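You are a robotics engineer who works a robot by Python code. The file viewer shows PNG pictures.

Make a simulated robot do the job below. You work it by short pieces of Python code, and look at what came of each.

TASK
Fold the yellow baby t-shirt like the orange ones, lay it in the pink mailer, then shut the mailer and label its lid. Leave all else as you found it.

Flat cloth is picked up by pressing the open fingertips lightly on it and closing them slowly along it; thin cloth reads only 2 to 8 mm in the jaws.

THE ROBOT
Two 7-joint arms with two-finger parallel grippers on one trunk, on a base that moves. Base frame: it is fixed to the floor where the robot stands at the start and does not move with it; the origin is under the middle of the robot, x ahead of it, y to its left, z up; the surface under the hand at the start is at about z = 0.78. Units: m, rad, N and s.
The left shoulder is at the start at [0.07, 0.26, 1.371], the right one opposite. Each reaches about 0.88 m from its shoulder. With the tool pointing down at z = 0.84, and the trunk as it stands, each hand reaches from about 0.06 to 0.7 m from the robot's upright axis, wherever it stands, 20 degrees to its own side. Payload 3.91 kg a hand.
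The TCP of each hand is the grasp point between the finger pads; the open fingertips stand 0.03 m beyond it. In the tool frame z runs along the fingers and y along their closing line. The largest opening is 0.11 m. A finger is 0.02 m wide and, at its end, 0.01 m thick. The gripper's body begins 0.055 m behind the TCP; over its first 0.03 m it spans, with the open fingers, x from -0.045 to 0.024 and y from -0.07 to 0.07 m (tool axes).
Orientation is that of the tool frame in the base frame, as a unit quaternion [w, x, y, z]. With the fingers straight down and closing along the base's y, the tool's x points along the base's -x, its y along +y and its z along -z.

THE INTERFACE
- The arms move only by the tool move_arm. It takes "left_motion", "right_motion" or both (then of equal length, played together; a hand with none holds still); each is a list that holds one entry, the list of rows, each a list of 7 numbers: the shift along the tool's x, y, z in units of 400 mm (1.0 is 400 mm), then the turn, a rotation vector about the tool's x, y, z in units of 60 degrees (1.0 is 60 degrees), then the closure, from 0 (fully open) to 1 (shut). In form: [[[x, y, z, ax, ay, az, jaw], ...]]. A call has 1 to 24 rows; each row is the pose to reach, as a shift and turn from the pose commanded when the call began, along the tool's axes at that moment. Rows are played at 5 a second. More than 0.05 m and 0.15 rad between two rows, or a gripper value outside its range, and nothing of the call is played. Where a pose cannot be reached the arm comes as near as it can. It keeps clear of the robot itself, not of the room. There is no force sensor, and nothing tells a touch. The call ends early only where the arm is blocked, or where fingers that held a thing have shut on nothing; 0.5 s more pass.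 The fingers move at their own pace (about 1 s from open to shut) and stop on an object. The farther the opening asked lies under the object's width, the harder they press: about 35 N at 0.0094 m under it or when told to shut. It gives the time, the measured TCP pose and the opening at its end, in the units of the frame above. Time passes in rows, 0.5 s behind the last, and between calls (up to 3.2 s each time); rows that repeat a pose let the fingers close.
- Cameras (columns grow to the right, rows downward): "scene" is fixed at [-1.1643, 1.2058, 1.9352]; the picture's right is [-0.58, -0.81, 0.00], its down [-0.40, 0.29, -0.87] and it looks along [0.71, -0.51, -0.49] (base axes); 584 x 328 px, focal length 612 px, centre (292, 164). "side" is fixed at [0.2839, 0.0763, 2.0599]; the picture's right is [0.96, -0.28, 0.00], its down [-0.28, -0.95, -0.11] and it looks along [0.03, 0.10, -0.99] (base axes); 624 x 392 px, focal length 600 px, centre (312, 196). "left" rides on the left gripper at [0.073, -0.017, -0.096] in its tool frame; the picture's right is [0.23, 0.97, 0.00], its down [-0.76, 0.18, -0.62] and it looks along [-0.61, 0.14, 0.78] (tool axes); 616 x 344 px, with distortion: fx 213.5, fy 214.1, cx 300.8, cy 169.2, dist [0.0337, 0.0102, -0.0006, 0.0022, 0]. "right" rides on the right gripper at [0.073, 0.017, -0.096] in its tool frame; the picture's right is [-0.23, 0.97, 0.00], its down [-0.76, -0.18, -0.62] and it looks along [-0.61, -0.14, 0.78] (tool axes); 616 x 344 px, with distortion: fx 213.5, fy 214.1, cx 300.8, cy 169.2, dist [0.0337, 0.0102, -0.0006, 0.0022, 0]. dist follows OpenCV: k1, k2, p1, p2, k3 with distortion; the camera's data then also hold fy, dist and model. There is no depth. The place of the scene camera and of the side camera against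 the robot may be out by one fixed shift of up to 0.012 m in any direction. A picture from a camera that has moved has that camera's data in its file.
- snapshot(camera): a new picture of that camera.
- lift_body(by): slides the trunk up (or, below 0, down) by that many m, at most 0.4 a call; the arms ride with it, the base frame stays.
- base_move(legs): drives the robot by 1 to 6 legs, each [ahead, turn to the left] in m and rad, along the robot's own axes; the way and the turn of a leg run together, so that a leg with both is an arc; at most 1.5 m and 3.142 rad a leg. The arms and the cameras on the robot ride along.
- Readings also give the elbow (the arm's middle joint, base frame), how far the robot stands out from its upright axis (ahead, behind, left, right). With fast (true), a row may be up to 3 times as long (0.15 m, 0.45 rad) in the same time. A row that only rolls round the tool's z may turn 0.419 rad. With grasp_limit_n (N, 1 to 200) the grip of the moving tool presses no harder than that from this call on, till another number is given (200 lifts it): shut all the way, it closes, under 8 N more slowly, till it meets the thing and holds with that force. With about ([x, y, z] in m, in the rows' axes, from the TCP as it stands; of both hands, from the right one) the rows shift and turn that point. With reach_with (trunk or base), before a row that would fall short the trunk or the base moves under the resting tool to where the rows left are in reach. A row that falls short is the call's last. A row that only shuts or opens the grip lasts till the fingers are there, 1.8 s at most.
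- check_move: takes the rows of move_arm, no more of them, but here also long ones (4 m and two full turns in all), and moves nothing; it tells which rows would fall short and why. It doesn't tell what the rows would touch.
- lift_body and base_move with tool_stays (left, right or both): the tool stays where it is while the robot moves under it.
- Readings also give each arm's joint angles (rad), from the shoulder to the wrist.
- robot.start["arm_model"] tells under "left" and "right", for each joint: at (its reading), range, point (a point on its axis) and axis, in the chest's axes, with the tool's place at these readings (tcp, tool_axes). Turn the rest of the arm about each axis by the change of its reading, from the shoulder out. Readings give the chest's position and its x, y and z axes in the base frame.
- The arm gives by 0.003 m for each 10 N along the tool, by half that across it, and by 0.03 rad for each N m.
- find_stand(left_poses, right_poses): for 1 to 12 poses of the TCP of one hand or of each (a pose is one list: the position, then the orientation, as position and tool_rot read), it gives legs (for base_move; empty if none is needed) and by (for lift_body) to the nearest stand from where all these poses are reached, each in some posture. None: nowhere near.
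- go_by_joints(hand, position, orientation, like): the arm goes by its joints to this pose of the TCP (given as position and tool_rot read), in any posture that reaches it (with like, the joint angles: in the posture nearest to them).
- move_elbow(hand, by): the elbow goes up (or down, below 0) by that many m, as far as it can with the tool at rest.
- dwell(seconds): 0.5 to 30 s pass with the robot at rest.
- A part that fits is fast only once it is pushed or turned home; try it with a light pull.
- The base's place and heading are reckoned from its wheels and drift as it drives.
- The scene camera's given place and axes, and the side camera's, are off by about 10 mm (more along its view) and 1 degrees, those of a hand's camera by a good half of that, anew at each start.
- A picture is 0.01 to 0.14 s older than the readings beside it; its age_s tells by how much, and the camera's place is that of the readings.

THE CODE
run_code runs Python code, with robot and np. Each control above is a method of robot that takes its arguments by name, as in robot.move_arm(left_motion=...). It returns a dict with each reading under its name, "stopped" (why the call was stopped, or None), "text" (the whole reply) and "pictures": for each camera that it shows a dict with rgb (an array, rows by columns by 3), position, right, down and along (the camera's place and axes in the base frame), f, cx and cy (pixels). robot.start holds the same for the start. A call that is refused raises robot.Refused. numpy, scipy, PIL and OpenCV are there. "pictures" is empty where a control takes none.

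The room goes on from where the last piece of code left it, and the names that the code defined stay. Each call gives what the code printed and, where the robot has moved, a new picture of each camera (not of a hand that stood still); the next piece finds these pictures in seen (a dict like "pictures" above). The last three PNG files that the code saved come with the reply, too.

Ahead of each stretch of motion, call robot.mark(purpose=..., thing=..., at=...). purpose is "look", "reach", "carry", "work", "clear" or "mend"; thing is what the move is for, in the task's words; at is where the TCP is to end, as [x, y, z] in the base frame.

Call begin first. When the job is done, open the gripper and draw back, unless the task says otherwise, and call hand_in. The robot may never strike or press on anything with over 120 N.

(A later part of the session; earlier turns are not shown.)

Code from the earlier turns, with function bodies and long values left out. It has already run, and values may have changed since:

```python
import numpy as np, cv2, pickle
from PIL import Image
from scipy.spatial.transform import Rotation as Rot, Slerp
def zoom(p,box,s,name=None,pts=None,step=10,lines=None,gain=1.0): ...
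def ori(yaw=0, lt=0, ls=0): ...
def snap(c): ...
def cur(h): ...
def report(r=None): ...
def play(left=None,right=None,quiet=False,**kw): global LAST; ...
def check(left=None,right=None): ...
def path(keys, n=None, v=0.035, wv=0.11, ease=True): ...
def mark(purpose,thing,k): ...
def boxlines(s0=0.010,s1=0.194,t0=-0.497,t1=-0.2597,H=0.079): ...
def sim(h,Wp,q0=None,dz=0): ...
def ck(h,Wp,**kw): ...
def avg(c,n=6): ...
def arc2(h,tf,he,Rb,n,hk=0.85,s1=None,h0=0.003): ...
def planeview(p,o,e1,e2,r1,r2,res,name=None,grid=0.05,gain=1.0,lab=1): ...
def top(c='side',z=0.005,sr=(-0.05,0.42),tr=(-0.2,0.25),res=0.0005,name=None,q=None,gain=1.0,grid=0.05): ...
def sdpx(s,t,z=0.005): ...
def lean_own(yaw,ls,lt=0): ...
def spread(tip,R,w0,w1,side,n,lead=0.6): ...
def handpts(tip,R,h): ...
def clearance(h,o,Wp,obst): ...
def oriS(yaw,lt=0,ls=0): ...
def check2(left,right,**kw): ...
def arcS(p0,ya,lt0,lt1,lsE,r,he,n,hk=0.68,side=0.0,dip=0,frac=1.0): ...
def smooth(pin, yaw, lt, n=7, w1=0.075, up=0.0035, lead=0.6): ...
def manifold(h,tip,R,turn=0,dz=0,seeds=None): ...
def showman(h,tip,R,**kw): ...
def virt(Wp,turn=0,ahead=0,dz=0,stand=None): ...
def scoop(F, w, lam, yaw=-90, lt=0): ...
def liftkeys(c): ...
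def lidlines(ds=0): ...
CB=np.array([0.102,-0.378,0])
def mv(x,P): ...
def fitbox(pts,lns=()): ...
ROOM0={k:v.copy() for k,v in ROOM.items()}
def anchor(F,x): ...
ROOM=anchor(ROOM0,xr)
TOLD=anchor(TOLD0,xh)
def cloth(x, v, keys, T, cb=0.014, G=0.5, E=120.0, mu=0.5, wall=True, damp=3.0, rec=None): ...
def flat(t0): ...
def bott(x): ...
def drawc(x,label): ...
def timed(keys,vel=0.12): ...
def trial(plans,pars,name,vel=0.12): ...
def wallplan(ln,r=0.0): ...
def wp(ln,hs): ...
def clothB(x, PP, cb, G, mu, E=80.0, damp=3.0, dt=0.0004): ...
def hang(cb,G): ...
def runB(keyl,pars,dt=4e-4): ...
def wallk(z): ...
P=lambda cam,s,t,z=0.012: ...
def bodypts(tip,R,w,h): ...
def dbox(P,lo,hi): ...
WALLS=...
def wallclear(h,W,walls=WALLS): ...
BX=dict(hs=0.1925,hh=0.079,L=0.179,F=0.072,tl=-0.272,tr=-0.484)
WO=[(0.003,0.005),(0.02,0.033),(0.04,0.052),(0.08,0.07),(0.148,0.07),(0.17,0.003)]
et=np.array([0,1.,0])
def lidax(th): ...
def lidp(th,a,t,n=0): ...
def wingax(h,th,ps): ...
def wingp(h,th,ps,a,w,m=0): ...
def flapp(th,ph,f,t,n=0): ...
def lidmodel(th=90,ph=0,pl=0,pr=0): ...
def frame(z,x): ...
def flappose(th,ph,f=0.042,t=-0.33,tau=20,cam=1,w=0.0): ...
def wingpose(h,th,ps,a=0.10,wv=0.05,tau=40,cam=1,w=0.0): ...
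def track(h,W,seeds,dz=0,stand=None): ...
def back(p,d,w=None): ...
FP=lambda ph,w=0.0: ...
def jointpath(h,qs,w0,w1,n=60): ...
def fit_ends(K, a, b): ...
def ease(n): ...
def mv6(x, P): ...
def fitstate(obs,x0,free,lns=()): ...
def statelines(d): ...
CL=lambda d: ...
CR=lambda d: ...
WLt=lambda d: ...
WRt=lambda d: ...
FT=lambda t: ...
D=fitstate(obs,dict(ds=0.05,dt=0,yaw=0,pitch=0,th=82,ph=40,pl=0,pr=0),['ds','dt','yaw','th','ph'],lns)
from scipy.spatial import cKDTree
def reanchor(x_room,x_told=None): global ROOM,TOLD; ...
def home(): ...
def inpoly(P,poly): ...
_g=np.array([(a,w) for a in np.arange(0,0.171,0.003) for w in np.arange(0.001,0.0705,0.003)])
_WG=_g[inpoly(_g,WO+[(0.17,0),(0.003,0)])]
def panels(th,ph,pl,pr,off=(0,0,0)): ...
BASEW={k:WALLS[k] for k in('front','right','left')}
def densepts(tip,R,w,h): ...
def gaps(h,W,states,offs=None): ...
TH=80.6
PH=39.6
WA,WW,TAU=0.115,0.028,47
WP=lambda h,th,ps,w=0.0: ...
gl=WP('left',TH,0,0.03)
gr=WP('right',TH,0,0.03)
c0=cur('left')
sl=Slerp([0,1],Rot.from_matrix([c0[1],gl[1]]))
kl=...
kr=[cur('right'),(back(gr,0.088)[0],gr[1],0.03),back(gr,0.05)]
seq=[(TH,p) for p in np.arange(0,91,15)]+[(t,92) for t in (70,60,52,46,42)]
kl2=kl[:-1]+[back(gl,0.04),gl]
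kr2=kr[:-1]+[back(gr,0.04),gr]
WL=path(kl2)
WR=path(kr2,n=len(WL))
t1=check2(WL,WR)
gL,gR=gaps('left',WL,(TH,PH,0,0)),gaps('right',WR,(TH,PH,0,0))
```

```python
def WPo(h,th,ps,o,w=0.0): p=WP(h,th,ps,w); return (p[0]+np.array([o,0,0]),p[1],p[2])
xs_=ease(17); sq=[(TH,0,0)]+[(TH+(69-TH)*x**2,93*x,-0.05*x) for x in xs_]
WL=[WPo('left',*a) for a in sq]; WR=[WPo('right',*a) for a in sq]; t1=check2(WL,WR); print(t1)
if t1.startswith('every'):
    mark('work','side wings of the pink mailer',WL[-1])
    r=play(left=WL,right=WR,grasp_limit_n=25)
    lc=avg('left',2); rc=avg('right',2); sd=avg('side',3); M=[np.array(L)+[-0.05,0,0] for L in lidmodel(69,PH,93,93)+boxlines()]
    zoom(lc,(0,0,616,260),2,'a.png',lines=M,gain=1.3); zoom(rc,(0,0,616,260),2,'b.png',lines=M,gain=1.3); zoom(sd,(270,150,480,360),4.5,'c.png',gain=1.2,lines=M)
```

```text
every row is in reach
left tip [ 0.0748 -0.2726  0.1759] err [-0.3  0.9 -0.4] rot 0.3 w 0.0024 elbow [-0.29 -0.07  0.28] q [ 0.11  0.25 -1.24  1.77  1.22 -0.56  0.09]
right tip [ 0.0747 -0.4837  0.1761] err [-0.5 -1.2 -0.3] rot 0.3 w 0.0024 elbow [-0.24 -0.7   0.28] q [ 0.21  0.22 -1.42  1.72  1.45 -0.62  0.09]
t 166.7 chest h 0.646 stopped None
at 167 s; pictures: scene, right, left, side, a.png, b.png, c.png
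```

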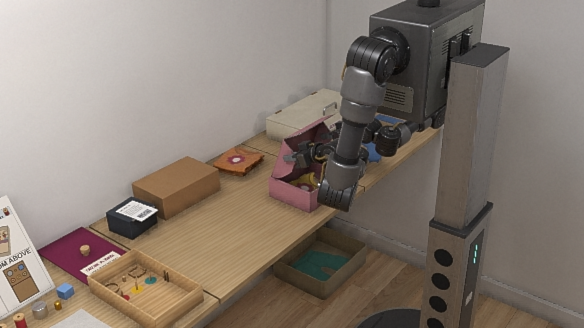

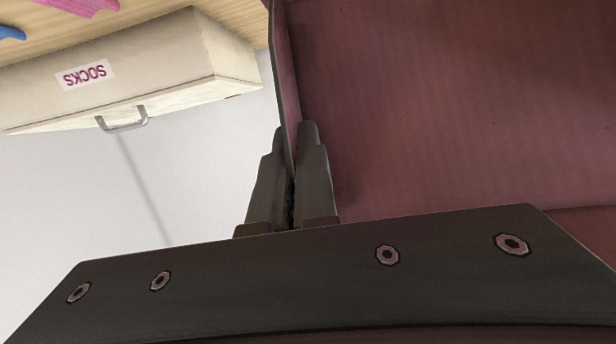

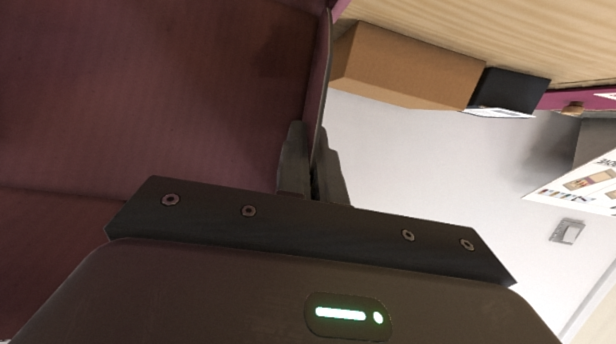

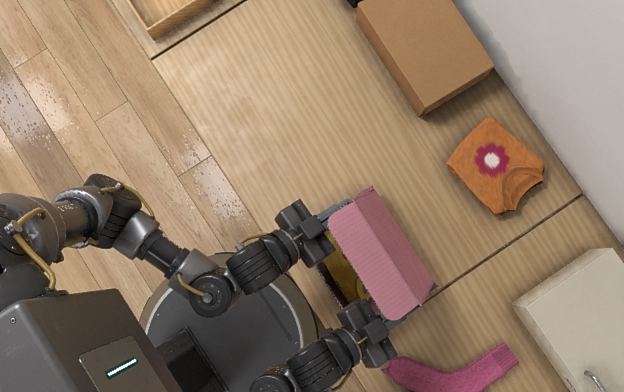

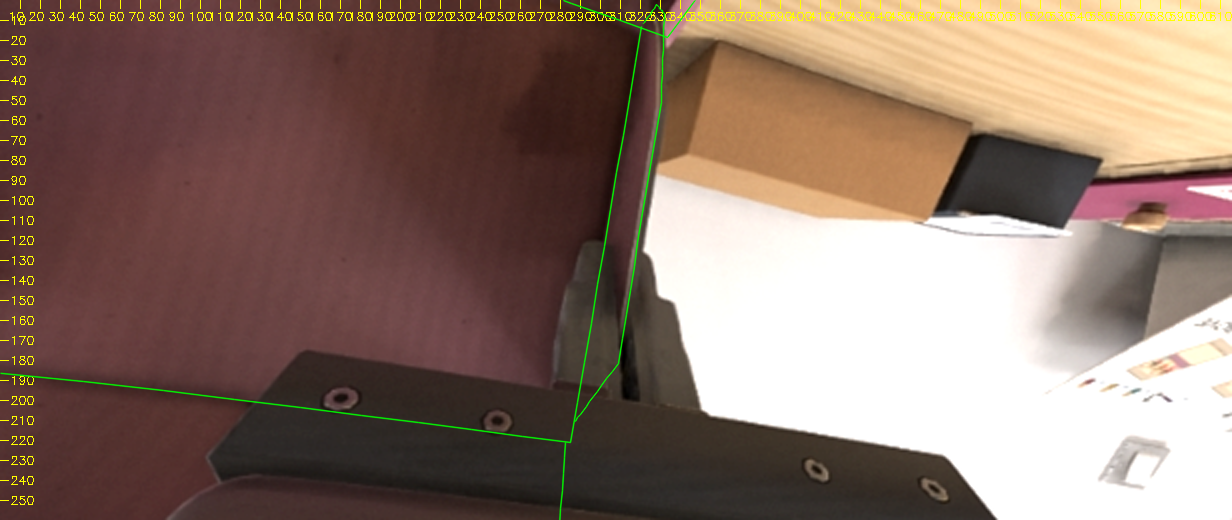

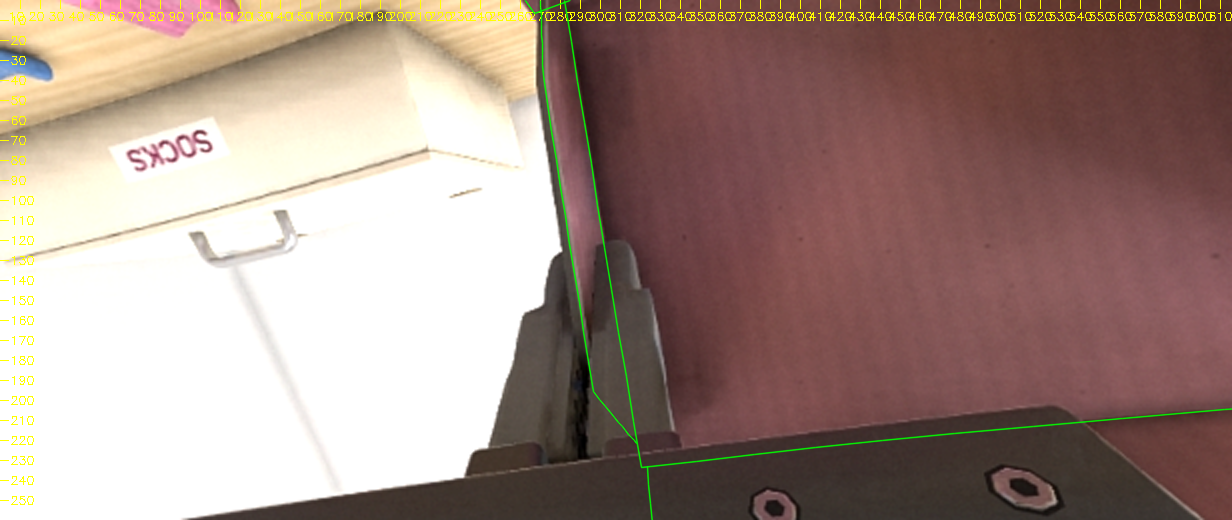

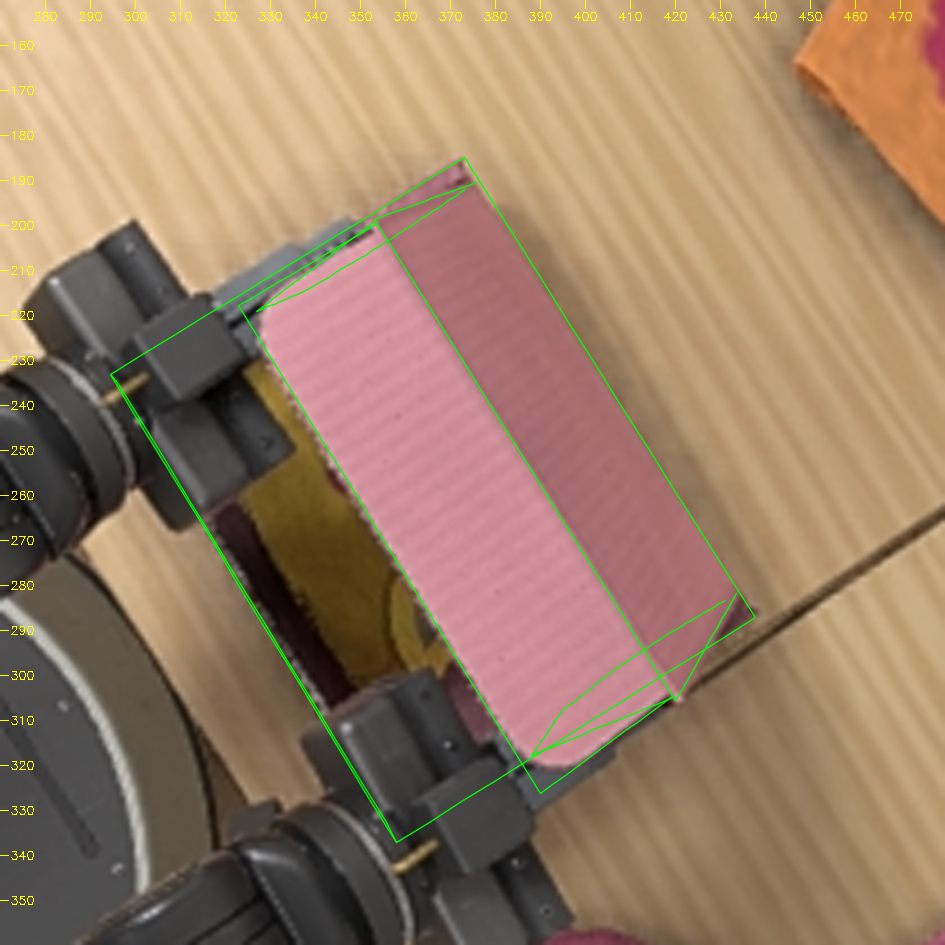

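```python
reanchor([-0.05,0,0]); print(home())
for thE in(44,40,37):
    xs_=ease(7); sq=[(69+(thE-69)*x,93-3*max(0,(x-0.65)/0.35),0) for x in xs_]
    WL=[WPo('left',*a,0.0) for a in sq]; WR=[WPo('right',*a,0.0) for a in sq]; print(thE,check2(WL,WR)[:300])
    st_=[(a[0],PH,a[1],a[1]) for a in sq]
    print(gaps('left',[(a,b,0.003) for a,b,_ in WL],st_),gaps('right',[(a,b,0.003) for a,b,_ in WR],st_))
    for h,Wp in(('left',WL),('right',WR)):
        o=sim(h,Wp); print(h,o[-1][0].round(2),o[-1][2][3:].round(2).tolist())
```

```text
(array([-0.00940343, -0.00269201,  0.        ]), np.float64(1.9075601465053278))
44 every row is in reach
{'lid': 19, 'flap': 27, 'wl': 0, 'wr': 139, 'front': 29, 'right': 153, 'left': 29, 'back': 112, 'table': 31} {'lid': 19, 'flap': 27, 'wl': 139, 'wr': 0, 'front': 29, 'right': 29, 'left': 153, 'back': 112, 'table': 31}
left [ 0.04  0.17 -1.31  1.23  1.3   0.12  0.5 ] [[-0.27, -0.1, 0.27], [-0.21, -0.28, 0.13], [-0.13, -0.27, 0.13], [-0.07, -0.27, 0.13]]
right [ 0.08  0.11 -1.44  1.13  1.47  0.01  0.54] [[-0.24, -0.66, 0.27], [-0.21, -0.48, 0.12], [-0.13, -0.48, 0.13], [-0.07, -0.48, 0.13]]
40 every row is in reach
{'lid': 19, 'flap': 27, 'wl': 0, 'wr': 139, 'front': 19, 'right': 151, 'left': 19, 'back': 112, 'table': 13} {'lid': 19, 'flap': 27, 'wl': 139, 'wr': 0, 'front': 19, 'right': 19, 'left': 151, 'back': 112, 'table': 13}
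left [ 0.03  0.11 -1.28  1.07  1.34  0.24  0.61] [[-0.27, -0.12, 0.27], [-0.21, -0.28, 0.11], [-0.13, -0.27, 0.1], [-0.08, -0.27, 0.11]]
right [ 0.05  0.04 -1.36  0.96  1.47  0.15  0.65] [[-0.25, -0.64, 0.27], [-0.21, -0.48, 0.1], [-0.13, -0.48, 0.1], [-0.08, -0.48, 0.11]]
37 every row is in reach
{'lid': 19, 'flap': 27, 'wl': 0, 'wr': 139, 'front': 10, 'right': 150, 'left': 10, 'back': 112, 'table': 0} {'lid': 19, 'flap': 27, 'wl': 139, 'wr': 0, 'front': 10, 'right': 10, 'left': 150, 'back': 112, 'table': 0}
left [ 0.02  0.05 -1.23  0.91  1.37  0.34  0.7 ] [[-0.27, -0.14, 0.27], [-0.21, -0.29, 0.09], [-0.13, -0.27, 0.09], [-0.08, -0.27, 0.1]]
right [ 0.03 -0.03 -1.26  0.8   1.47  0.3   0.74] [[-0.25, -0.61, 0.27], [-0.21, -0.47, 0.09], [-0.13, -0.48, 0.09], [-0.08, -0.48, 0.1]]
at 167 s; pictures: scene, side
```

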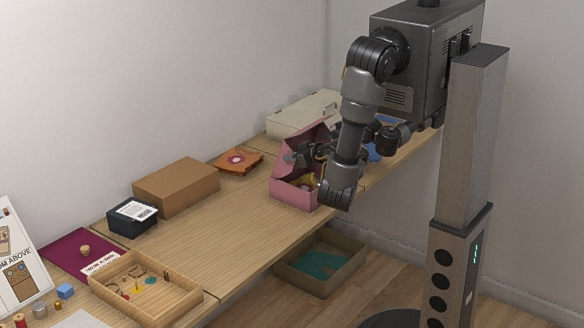

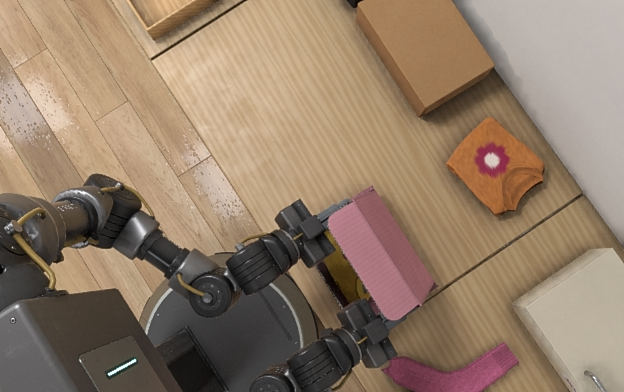

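```python
xs_=ease(7); sq=[(69+(42-69)*x,93-3*max(0,(x-0.65)/0.35),0) for x in xs_]
WL=[WPo('left',*a,0.0) for a in sq]; WR=[WPo('right',*a,0.0) for a in sq]
mark('work','lid of the pink mailer',WL[-1])
r=play(left=WL,right=WR)
lc=avg('left',3); rc=avg('right',3); sd=avg('side',3); sc=avg('scene',4); M=lidmodel(42,PH,90,90)+boxlines()
a=zoom(lc,(200,0,460,200),3,lines=None,gain=1.8); b=zoom(rc,(160,0,420,200),3,lines=None,gain=1.8); Image.fromarray(np.hstack([a,b])).save('a.png')
zoom(sc,(250,120,365,220),9,'b.png',lines=M,gain=1.3); zoom(sd,(270,150,480,360),4.5,'c.png',gain=1.2,lines=M)
```

```text
left tip [ 0.0888 -0.2715  0.1349] err [ 0.5  0.5 -0.2] rot 0.1 w 0.0024 elbow [-0.29 -0.11  0.27] q [-0.02  0.13 -1.16  1.19  1.22  0.26  0.48]
right tip [ 0.0884 -0.4851  0.1348] err [ 0.1 -1.1 -0.4] rot 0.1 w 0.0024 elbow [-0.28 -0.65  0.27] q [-0.05  0.06 -1.12  1.15  1.25  0.29  0.47]
t 168.5 chest h 0.646 stopped None
at 169 s; pictures: scene, right, left, side, a.png, b.png, c.png
```

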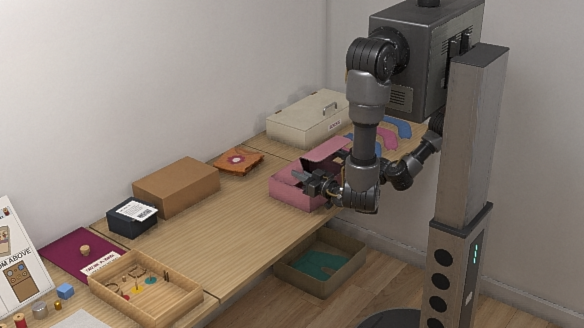

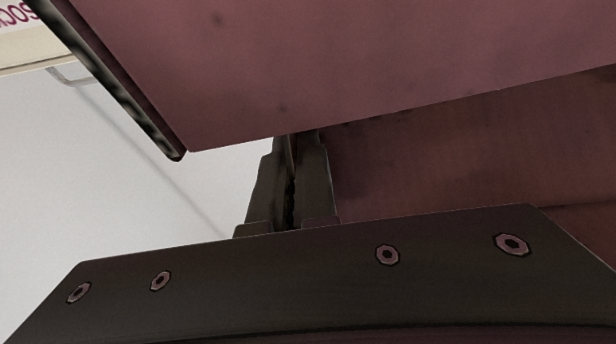

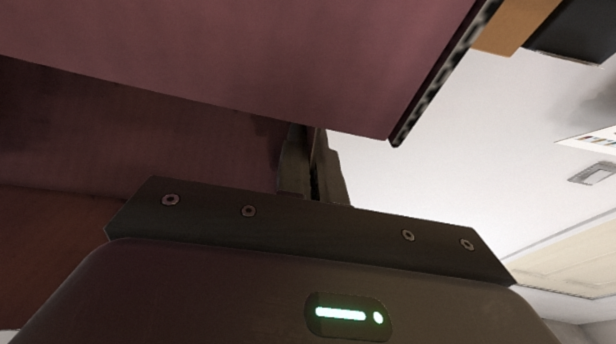

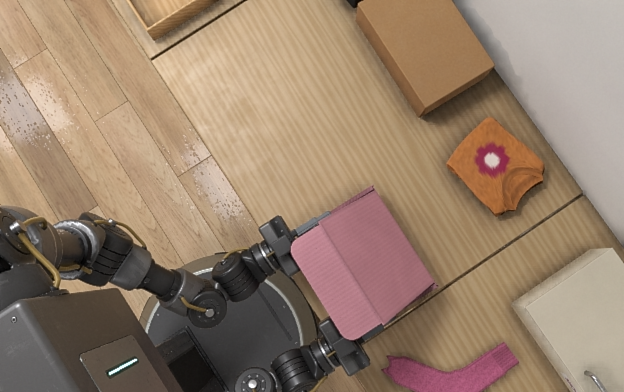

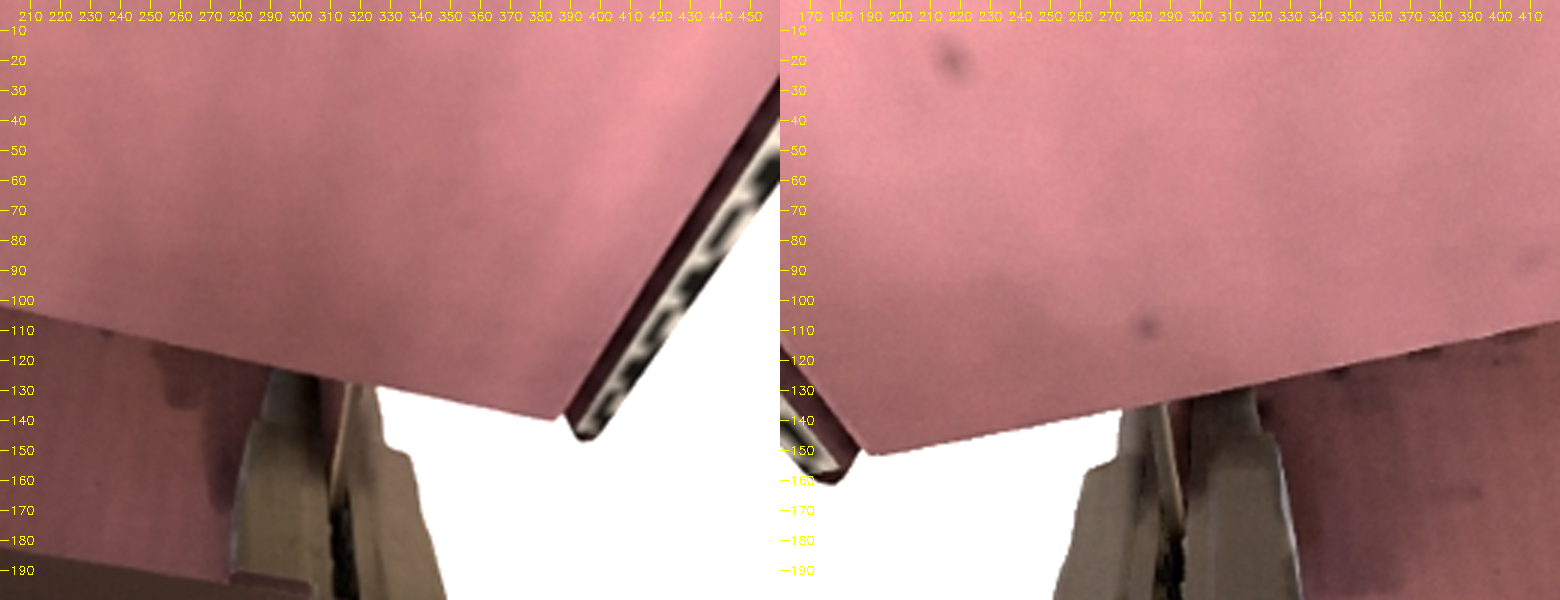

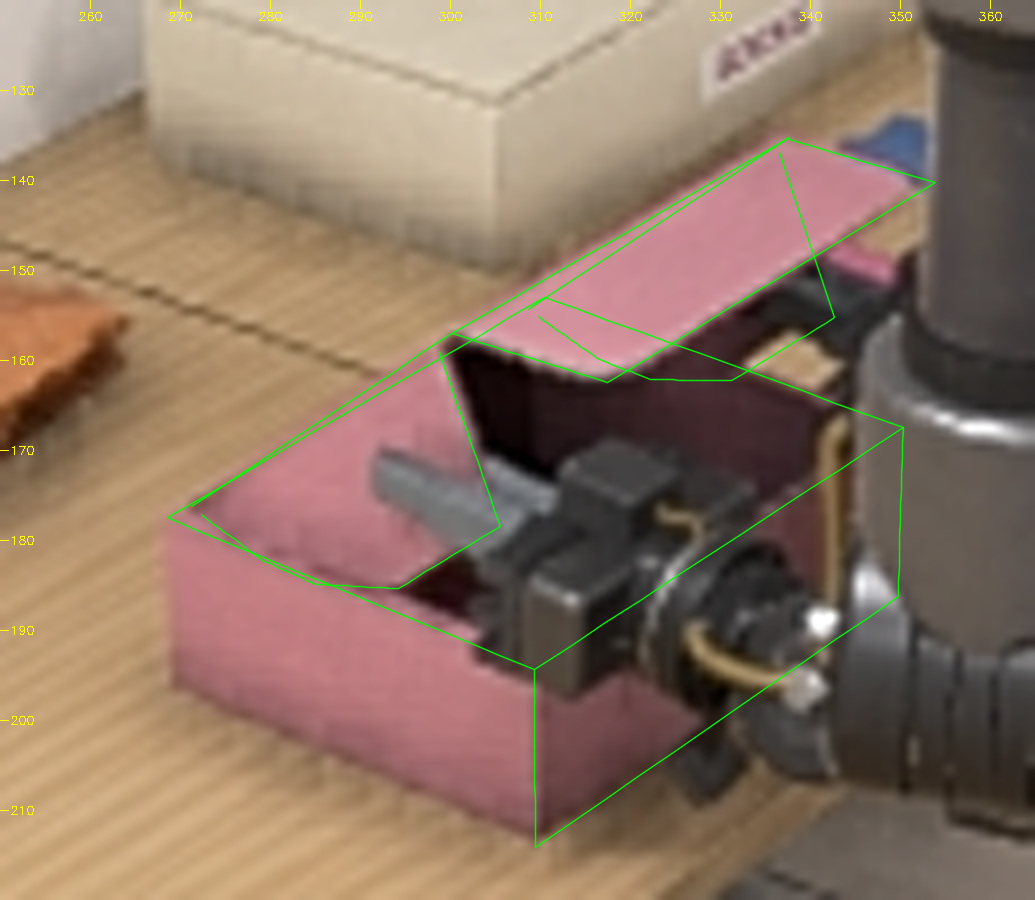

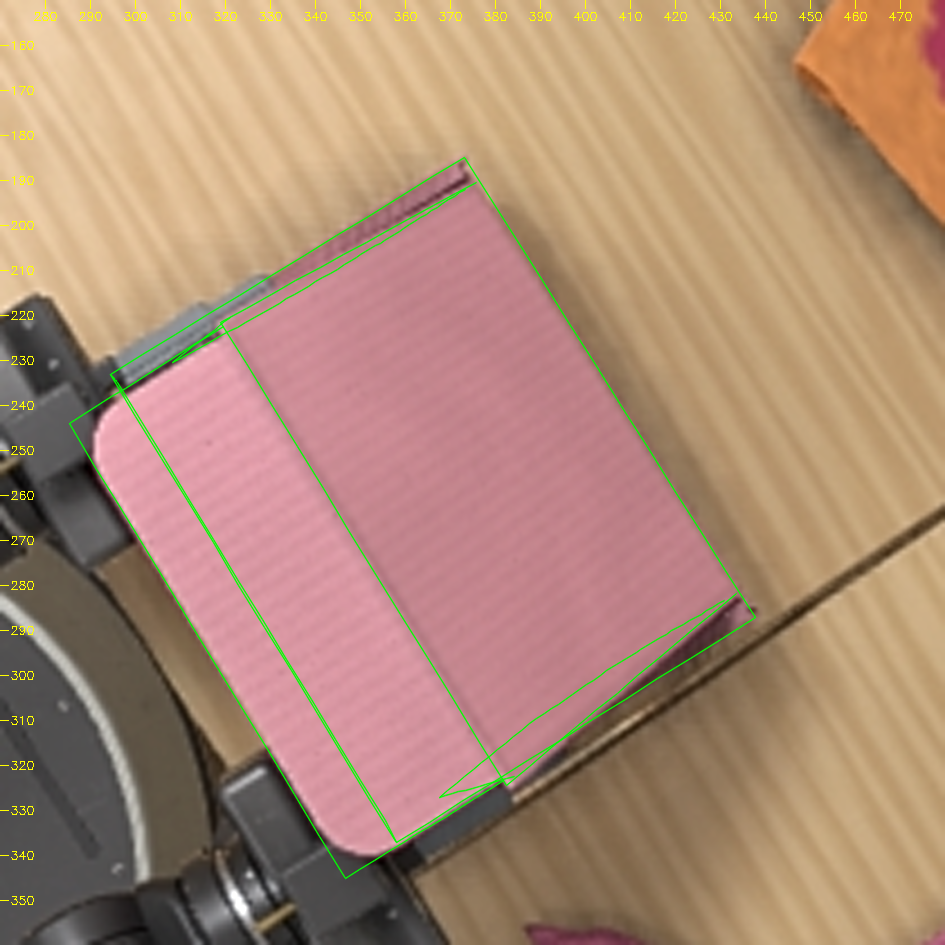

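```python
def tipcorners(R,w): return np.array([R@[x,s_*(w/2+o),0] for x in(-.009,.009) for s_ in(-1,1) for o in(0.0005,.0085)])
def onface(P,nout,R,w,g,soft=0.0015):
    # fingertip centre such that the fingertips' nearest corner or edge lies g off the face (mid-plane point P, outward normal nout)
    C=tipcorners(R,w); d=C@nout; wt=np.exp(-(d-d.min())/soft); c=(C*wt[:,None]).sum(0)/wt.sum(); c=c+(d.min()-c@nout)*nout
    return (P+nout*(0.0015+g+0.0007)-c,R,w)
def onlid(th,a,t,R,w=0.0,g=0.0): return onface(lidp(th,a,t),-lidax(th)[1],R,w,g)
def onflap(th,ph,f,t,R,w=0.0,g=0.0): return onface(flapp(th,ph,f,t),-lidax(th-ph)[1],R,w,g)
RR=ori(0,-14,0); c0=cur('right'); sl=Slerp([0,1],Rot.from_matrix([c0[1],RR])); S_=lambda x:sl(x).as_matrix()
e=onlid(42,0.075,-0.385,RR,0.0,0.001); print(e[0])
k=[(c0[0],c0[1],0.015),back(c0,0.035,0.016),((0.022,-0.494,0.134),S_(0.04),0.016),((0.026,-0.532,0.16),S_(0.22),0.012),((0.08,-0.532,0.205),S_(0.55),0.004),((0.135,-0.465,0.205),S_(0.85),0.0),((0.152,-0.395,0.16),RR,0.0),e]
WR=[k[0]]+path(k); print(len(WR),check(right=WR),gaps('right',WR[:-2],(42,PH,90,88)))
o=sim('right',WR); print(max(a[1] for a in o),o[-1][0].round(2)); 
cl=cur('left'); PL=densepts(cl[0],cl[1],0.003,'left'); print(min(cKDTree(PL).query(densepts(*a,'right'))[0].min() for a in WR))
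for a in WR: print(a[0].round(3),min((v,kk) for kk,v in gaps('right',[a],(42,PH,90,88)).items()))
```

```text
[ 0.14844354 -0.38111945  0.13313461]
23 [('right', "right hand would fall short: row 19, 20, 21, 22, 23 (row 19: the arm would meet the robot's body; short by 0.017 m and 0.052 rad; another posture of the arm reaches the last pose; with reach_with the robot looks for a place from which the rows are in reach)")] {'lid': 20, 'flap': 28, 'wl': 119, 'wr': 4, 'front': 25, 'right': 25, 'left': 148, 'back': 87, 'table': 19}
0.00017283071159472332 [ 0.46 -0.33 -0.48  1.18  1.41 -1.72 -0.79]
0.07999999999999996
[ 0.088 -0.484  0.135] (4, 'wr')
[ 0.072 -0.484  0.133] (4, 'wr')
[ 0.053 -0.484  0.132] (4, 'wr')
[ 0.027 -0.49   0.133] (9, 'wr')
[ 0.022 -0.5    0.136] (14, 'wr')
[ 0.023 -0.514  0.143] (19, 'wr')
[ 0.024 -0.528  0.153] (31, 'wr')
[ 0.027 -0.532  0.162] (35, 'flap')
[ 0.033 -0.532  0.172] (33, 'flap')
[ 0.043 -0.532  0.184] (31, 'flap')
[ 0.055 -0.532  0.195] (31, 'flap')
[ 0.069 -0.532  0.202] (34, 'lid')
[ 0.081 -0.532  0.205] (36, 'lid')
[ 0.093 -0.527  0.205] (35, 'lid')
[ 0.106 -0.514  0.205] (32, 'lid')
[ 0.118 -0.497  0.205] (34, 'lid')
[ 0.128 -0.479  0.205] (39, 'lid')
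[ 0.136 -0.462  0.205] (45, 'lid')
[ 0.144 -0.439  0.195] (43, 'lid')
[ 0.149 -0.415  0.179] (35, 'lid')
[ 0.152 -0.398  0.163] (26, 'lid')
[ 0.151 -0.388  0.148] (14, 'lid')
[ 0.148 -0.381  0.133] (2, 'lid')
at 169 s; pictures: scene, side
```

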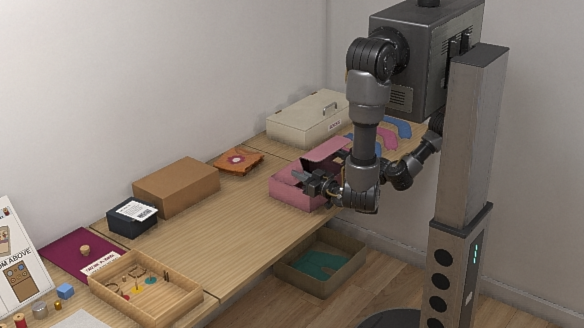

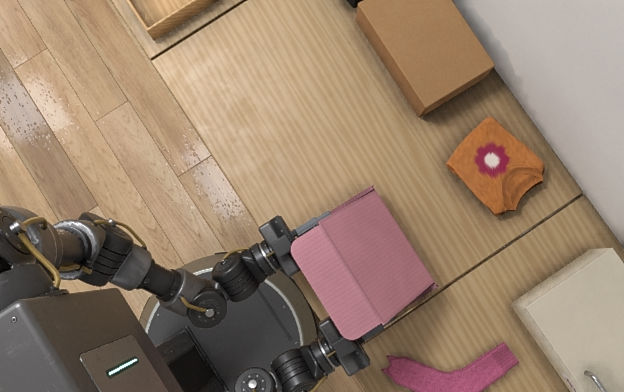

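```python
def rpath(RR,midlean):
    sl=Slerp([0,1],Rot.from_matrix([c0[1],RR])); S_=lambda x,l=0:Rot.from_rotvec([0,0,np.radians(l)]).as_matrix()@sl(x).as_matrix()
    e=onlid(42,0.075,-0.385,RR,0.0,0.001)
    k=[(c0[0],c0[1],0.015),back(c0,0.035,0.016),((0.022,-0.494,0.134),S_(0.03,midlean*0.2),0.016),((0.028,-0.53,0.16),S_(0.2,midlean*0.8),0.012),((0.08,-0.53,0.2),S_(0.55,midlean),0.004),((0.135,-0.465,0.2),S_(0.85,midlean*0.5),0.0),((0.152,-0.402,0.16),RR,0.0),e]
    return [k[0]]+path(k)
for yaw,lt,ls in[(0,-25,-5),(0,-35,-5),(30,-35,-8),(30,-28,-5),(60,-35,-5)]:
    for ml in(0,20):
        RR=ori(yaw,lt,ls); WR=rpath(RR,ml); more=[onlid(t,0.075,-0.385,RR) for t in(30,15,0)]+[onlid(0,0.16,-0.385,RR)]
        idx=np.linspace(0,len(WR)-1,20).round().astype(int); o=sim('right',WR+more)
        print(yaw,lt,ls,ml,len(WR),ck('right',[WR[i] for i in idx]+more)[:90],o[len(WR)-1][0].round(2),min(gaps('right',WR[3:-1],(42,PH,90,88)).values()))
```

```text
0 -25 -5 0 23 OK [ 0.76  0.23 -1.04  1.38 -1.17 -0.58  2.24] 8
0 -25 -5 20 25 OK [ 0.95  0.28 -1.4   1.43 -0.98 -0.4   2.42] 7
0 -35 -5 0 23 OK [ 0.84  0.36 -1.29  1.44 -0.88 -0.3   2.24] 8
0 -35 -5 20 25 OK [ 0.89  0.37 -1.39  1.45 -0.82 -0.26  2.29] 7
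30 -35 -8 0 22 OK [ 0.88  0.39 -1.4   1.49 -0.76 -0.31  1.74] 8
30 -35 -8 20 23 OK [ 0.91  0.39 -1.46  1.5  -0.73 -0.29  1.76] 8
30 -28 -5 0 22 OK [ 0.92  0.32 -1.39  1.44 -0.93 -0.37  1.84] 9
30 -28 -5 20 24 OK [ 0.97  0.32 -1.47  1.45 -0.88 -0.34  1.88] 7
60 -35 -5 0 23 OK [ 0.95  0.38 -1.49  1.45 -0.75 -0.22  1.29] 8
60 -35 -5 20 24 OK [ 0.97  0.38 -1.54  1.46 -0.72 -0.21  1.31] 7
at 169 s; pictures: scene, side
```

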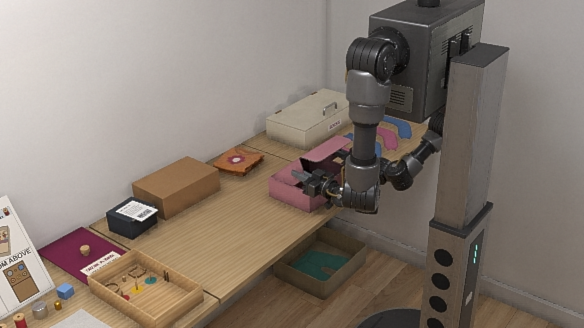

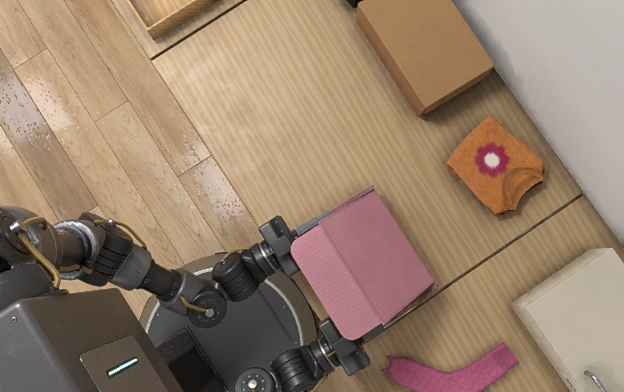

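```python
RR=ori(30,-28,-5); WR=rpath(RR,0); t1=check(right=WR); print(t1,gaps('right',WR[4:-1],(42,PH,90,88)))
if 'every' in t1[0][1]:
    mark('reach','lid of the pink mailer',WR[-1])
    r=play(right=WR)
    rc=avg('right',2); sd=avg('side',3); sc=avg('scene',4); M=lidmodel(42,PH,90,88)+boxlines()
    zoom(rc,(0,0,616,260),2,'a.png',lines=M,gain=1.2)
    zoom(sc,(250,120,365,220),9,'b.png',lines=M,gain=1.3); zoom(sd,(270,150,480,360),4.5,'c.png',gain=1.2,lines=M)
```

```text
[('right', 'every row is in reach')] {'lid': 13, 'flap': 19, 'wl': 111, 'wr': 14, 'front': 48, 'right': 48, 'left': 135, 'back': 73, 'table': 36}
left tip [ 0.089  -0.2724  0.1349] err [ 0.7 -0.4 -0.2] rot 0.4 w 0.0024 elbow [-0.29 -0.11  0.27] q [-0.02  0.13 -1.17  1.19  1.21  0.26  0.48]
right tip [ 0.1482 -0.3822  0.1346] err [0.2 0.4 0.6] rot 0.2 w 0.0 elbow [ 0.01 -0.73  0.41] q [ 0.86  0.3  -1.26  1.42 -1.01 -0.42  1.78]
t 173.6 chest h 0.647 stopped None
at 174 s; pictures: scene, right, side, a.png, b.png, c.png
```

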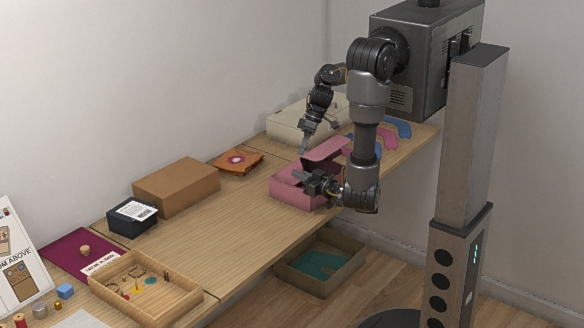

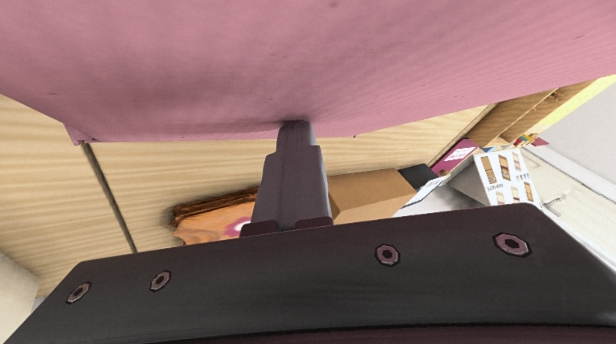

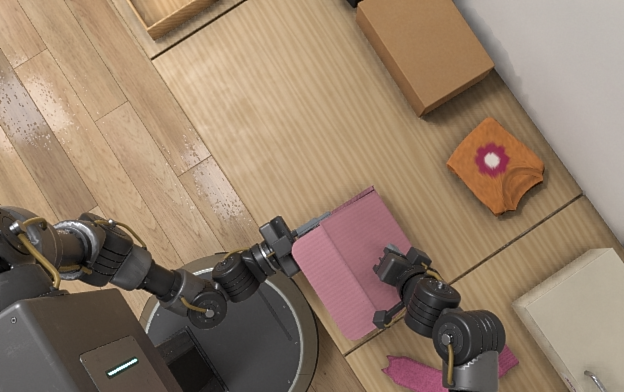

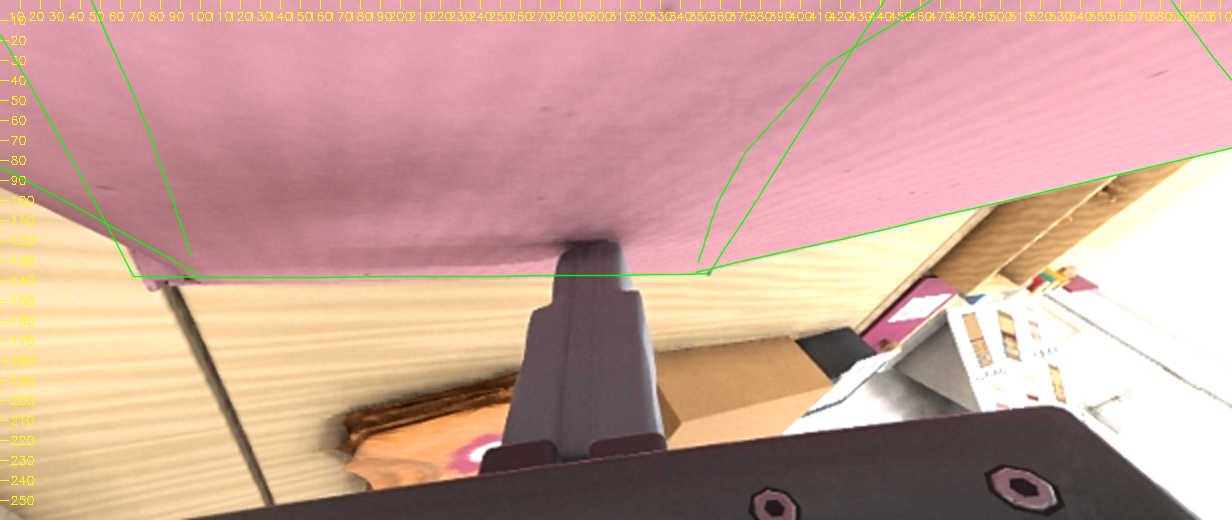

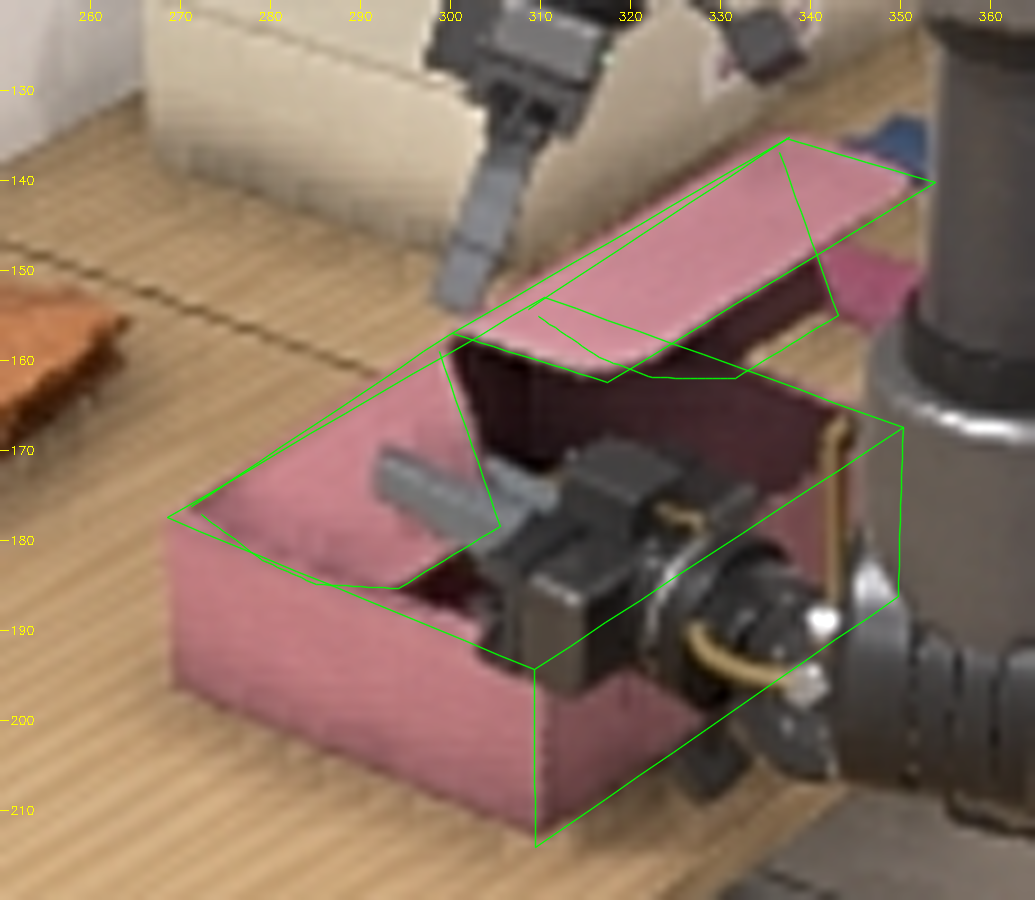

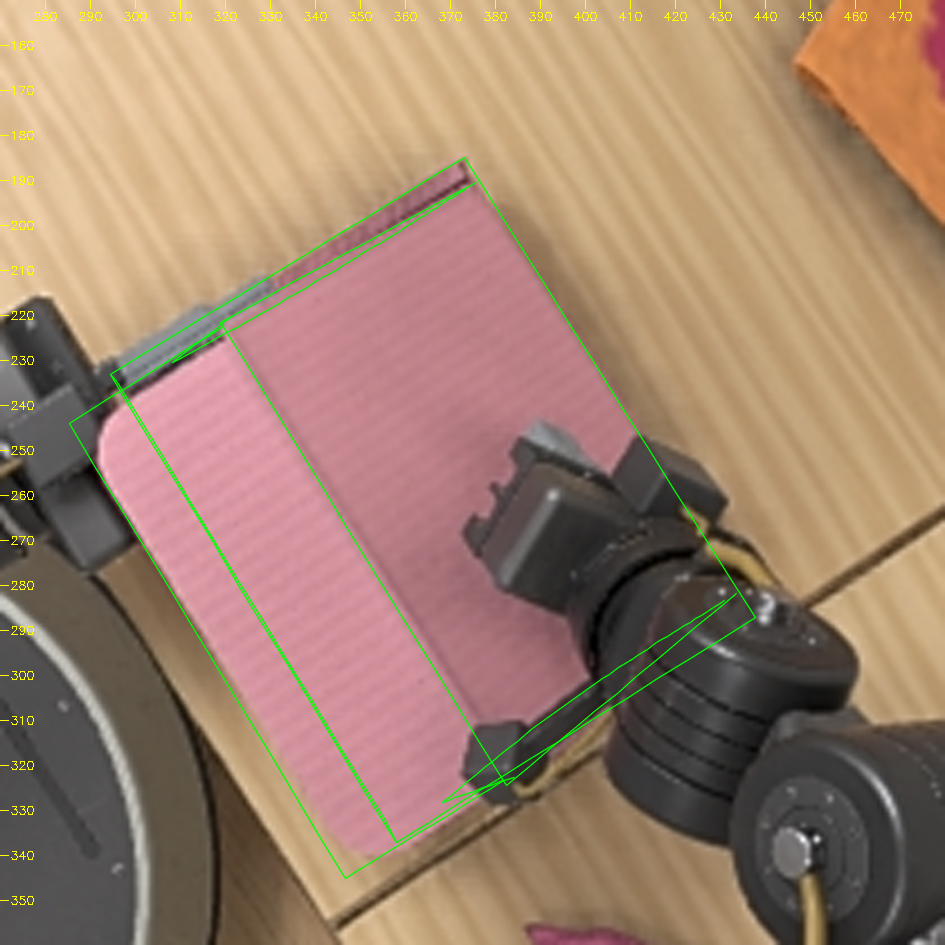

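```python
cL=cur('left'); FC,TC=0.047,-0.378
def lpath(RLf):
    sl=Slerp([0,1],Rot.from_matrix([cL[1],RLf])); S_=lambda x,l=0:Rot.from_rotvec([0,0,np.radians(l)]).as_matrix()@sl(x).as_matrix()
    e=onflap(36,PH,FC,TC,RLf,0.0,0.008)
    k=[(cL[0],cL[1],0.015),back(cL,0.035,0.016),((0.02,-0.263,0.134),S_(0.03),0.016),((-0.005,-0.238,0.16),S_(0.25),0.012),((-0.02,-0.245,0.212),S_(0.6),0.004),((-0.012,-0.315,0.218),S_(0.9),0.0),e]
    return [k[0]]+path(k)
def tuck(RLf):
    sq=[(36-7*x**2,PH+(109-PH)*x) for x in ease(8)]+[(25,109),(21.5,109),(19,108)]
    return sq,[onflap(t,p,FC,TC,RLf) for t,p in sq],[onlid(t,0.075,-0.385,RR) for t,p in sq]
for yaw,lt,ls in[(0,25,-42),(-20,28,-42),(-45,30,-40)]:
    RLf=ori(yaw,lt,ls); WL=lpath(RLf); n=len(WL); ths=[42-6*np.clip((i-7)/(n-10),0,1) for i in range(n)]; WR=[onlid(t,0.075,-0.385,RR) for t in ths]
    sq,TL,TR=tuck(RLf); idx=np.linspace(0,n-1,13).round().astype(int)
    print(yaw,lt,ls,n,check2([WL[i] for i in idx]+TL,[WR[i] for i in idx]+TR)[:200])
    print(' approach',gaps('left',WL[4:],[(round(t),PH,88,88) for t in ths[4:]]),'\n tuck',gaps('left',TL,[(t,p,88,88) for t,p in sq]))
    print(' hands',min(cKDTree(densepts(*a,'left')).query(densepts(*b,'right'))[0].min() for a,b in zip(WL+TL,WR+TR)).round(3), sim('left',WL+TL)[-1][0].round(2))
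```

```text
0 25 -42 17 every row is in reach
 approach {'lid': 37, 'flap': 8, 'wl': 24, 'wr': 106, 'front': 48, 'right': 152, 'left': 48, 'back': 185, 'table': 37} 
 tuck {'lid': 26, 'flap': 0, 'wl': 39, 'wr': 93, 'front': 4, 'right': 97, 'left': 57, 'back': 169, 'table': 76}
 hands 0.062 [ 0.16  0.4  -1.39  1.82  0.5  -0.77  0.79]
-20 28 -42 17 every row is in reach
 approach {'lid': 38, 'flap': 8, 'wl': 24, 'wr': 107, 'front': 48, 'right': 152, 'left': 48, 'back': 185, 'table': 36} 
 tuck {'lid': 18, 'flap': 0, 'wl': 35, 'wr': 93, 'front': 0, 'right': 96, 'left': 48, 'back': 169, 'table': 76}
 hands 0.062 [ 0.23  0.44 -1.48  1.81  0.46 -0.72  0.57]
-45 30 -40 18 every row is in reach
 approach {'lid': 38, 'flap': 8, 'wl': 23, 'wr': 108, 'front': 47, 'right': 155, 'left': 48, 'back': 185, 'table': 33} 
 tuck {'lid': 13, 'flap': 0, 'wl': 25, 'wr': 93, 'front': 2, 'right': 99, 'left': 56, 'back': 169, 'table': 74}
 hands 0.064 [ 0.32  0.48 -1.56  1.81  0.4  -0.71  0.29]
at 174 s; pictures: scene, side
```

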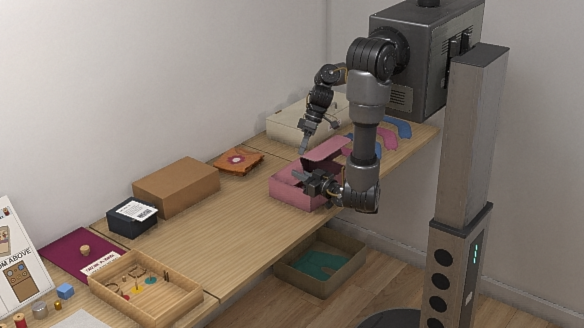

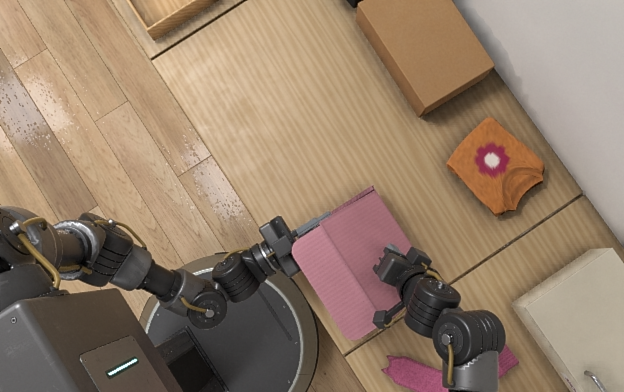

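```python
RLf=ori(0,25,-42); WL=lpath(RLf); n=len(WL); ths=[42-6*np.clip((i-6)/(n-10),0,1) for i in range(n)]; WR=[onlid(t,0.075,-0.385,RR) for t in ths]
print([min(gaps('left',[a],(round(t),PH,88,88)).values()) for a,t in zip(WL,ths)])
mark('reach','front flap of the pink mailer',WL[-1])
r=play(left=WL,right=WR)
lc=avg('left',2); rc=avg('right',2); sd=avg('side',3); sc=avg('scene',4); M=lidmodel(36,PH,88,88)+boxlines()
zoom(lc,(0,0,616,260),2,'a.png',lines=M,gain=1.2)
zoom(sc,(250,120,365,220),9,'b.png',lines=M,gain=1.3); zoom(sd,(270,150,480,360),4.5,'c.png',gain=1.2,lines=M)
```

```text
[4, 4, 4, 8, 24, 39, 34, 21, 20, 22, 20, 19, 23, 25, 20, 14, 8]
left tip [ 0.0053 -0.3838  0.2005] err [ 0.3 -0.1  0.3] rot 0.4 w 0.0 elbow [-0.25 -0.04  0.28] q [ 0.09  0.34 -1.29  2.19  0.8  -1.1   0.3 ]
right tip [ 0.1421 -0.382   0.1281] err [ 1.1 -0.6  0.5] rot 0.1 w 0.0 elbow [ 0.01 -0.73  0.41] q [ 0.85  0.31 -1.29  1.44 -0.98 -0.43  1.78]
t 177.4 chest h 0.646 stopped None
at 178 s; pictures: scene, right, left, side, a.png, b.png, c.png
```

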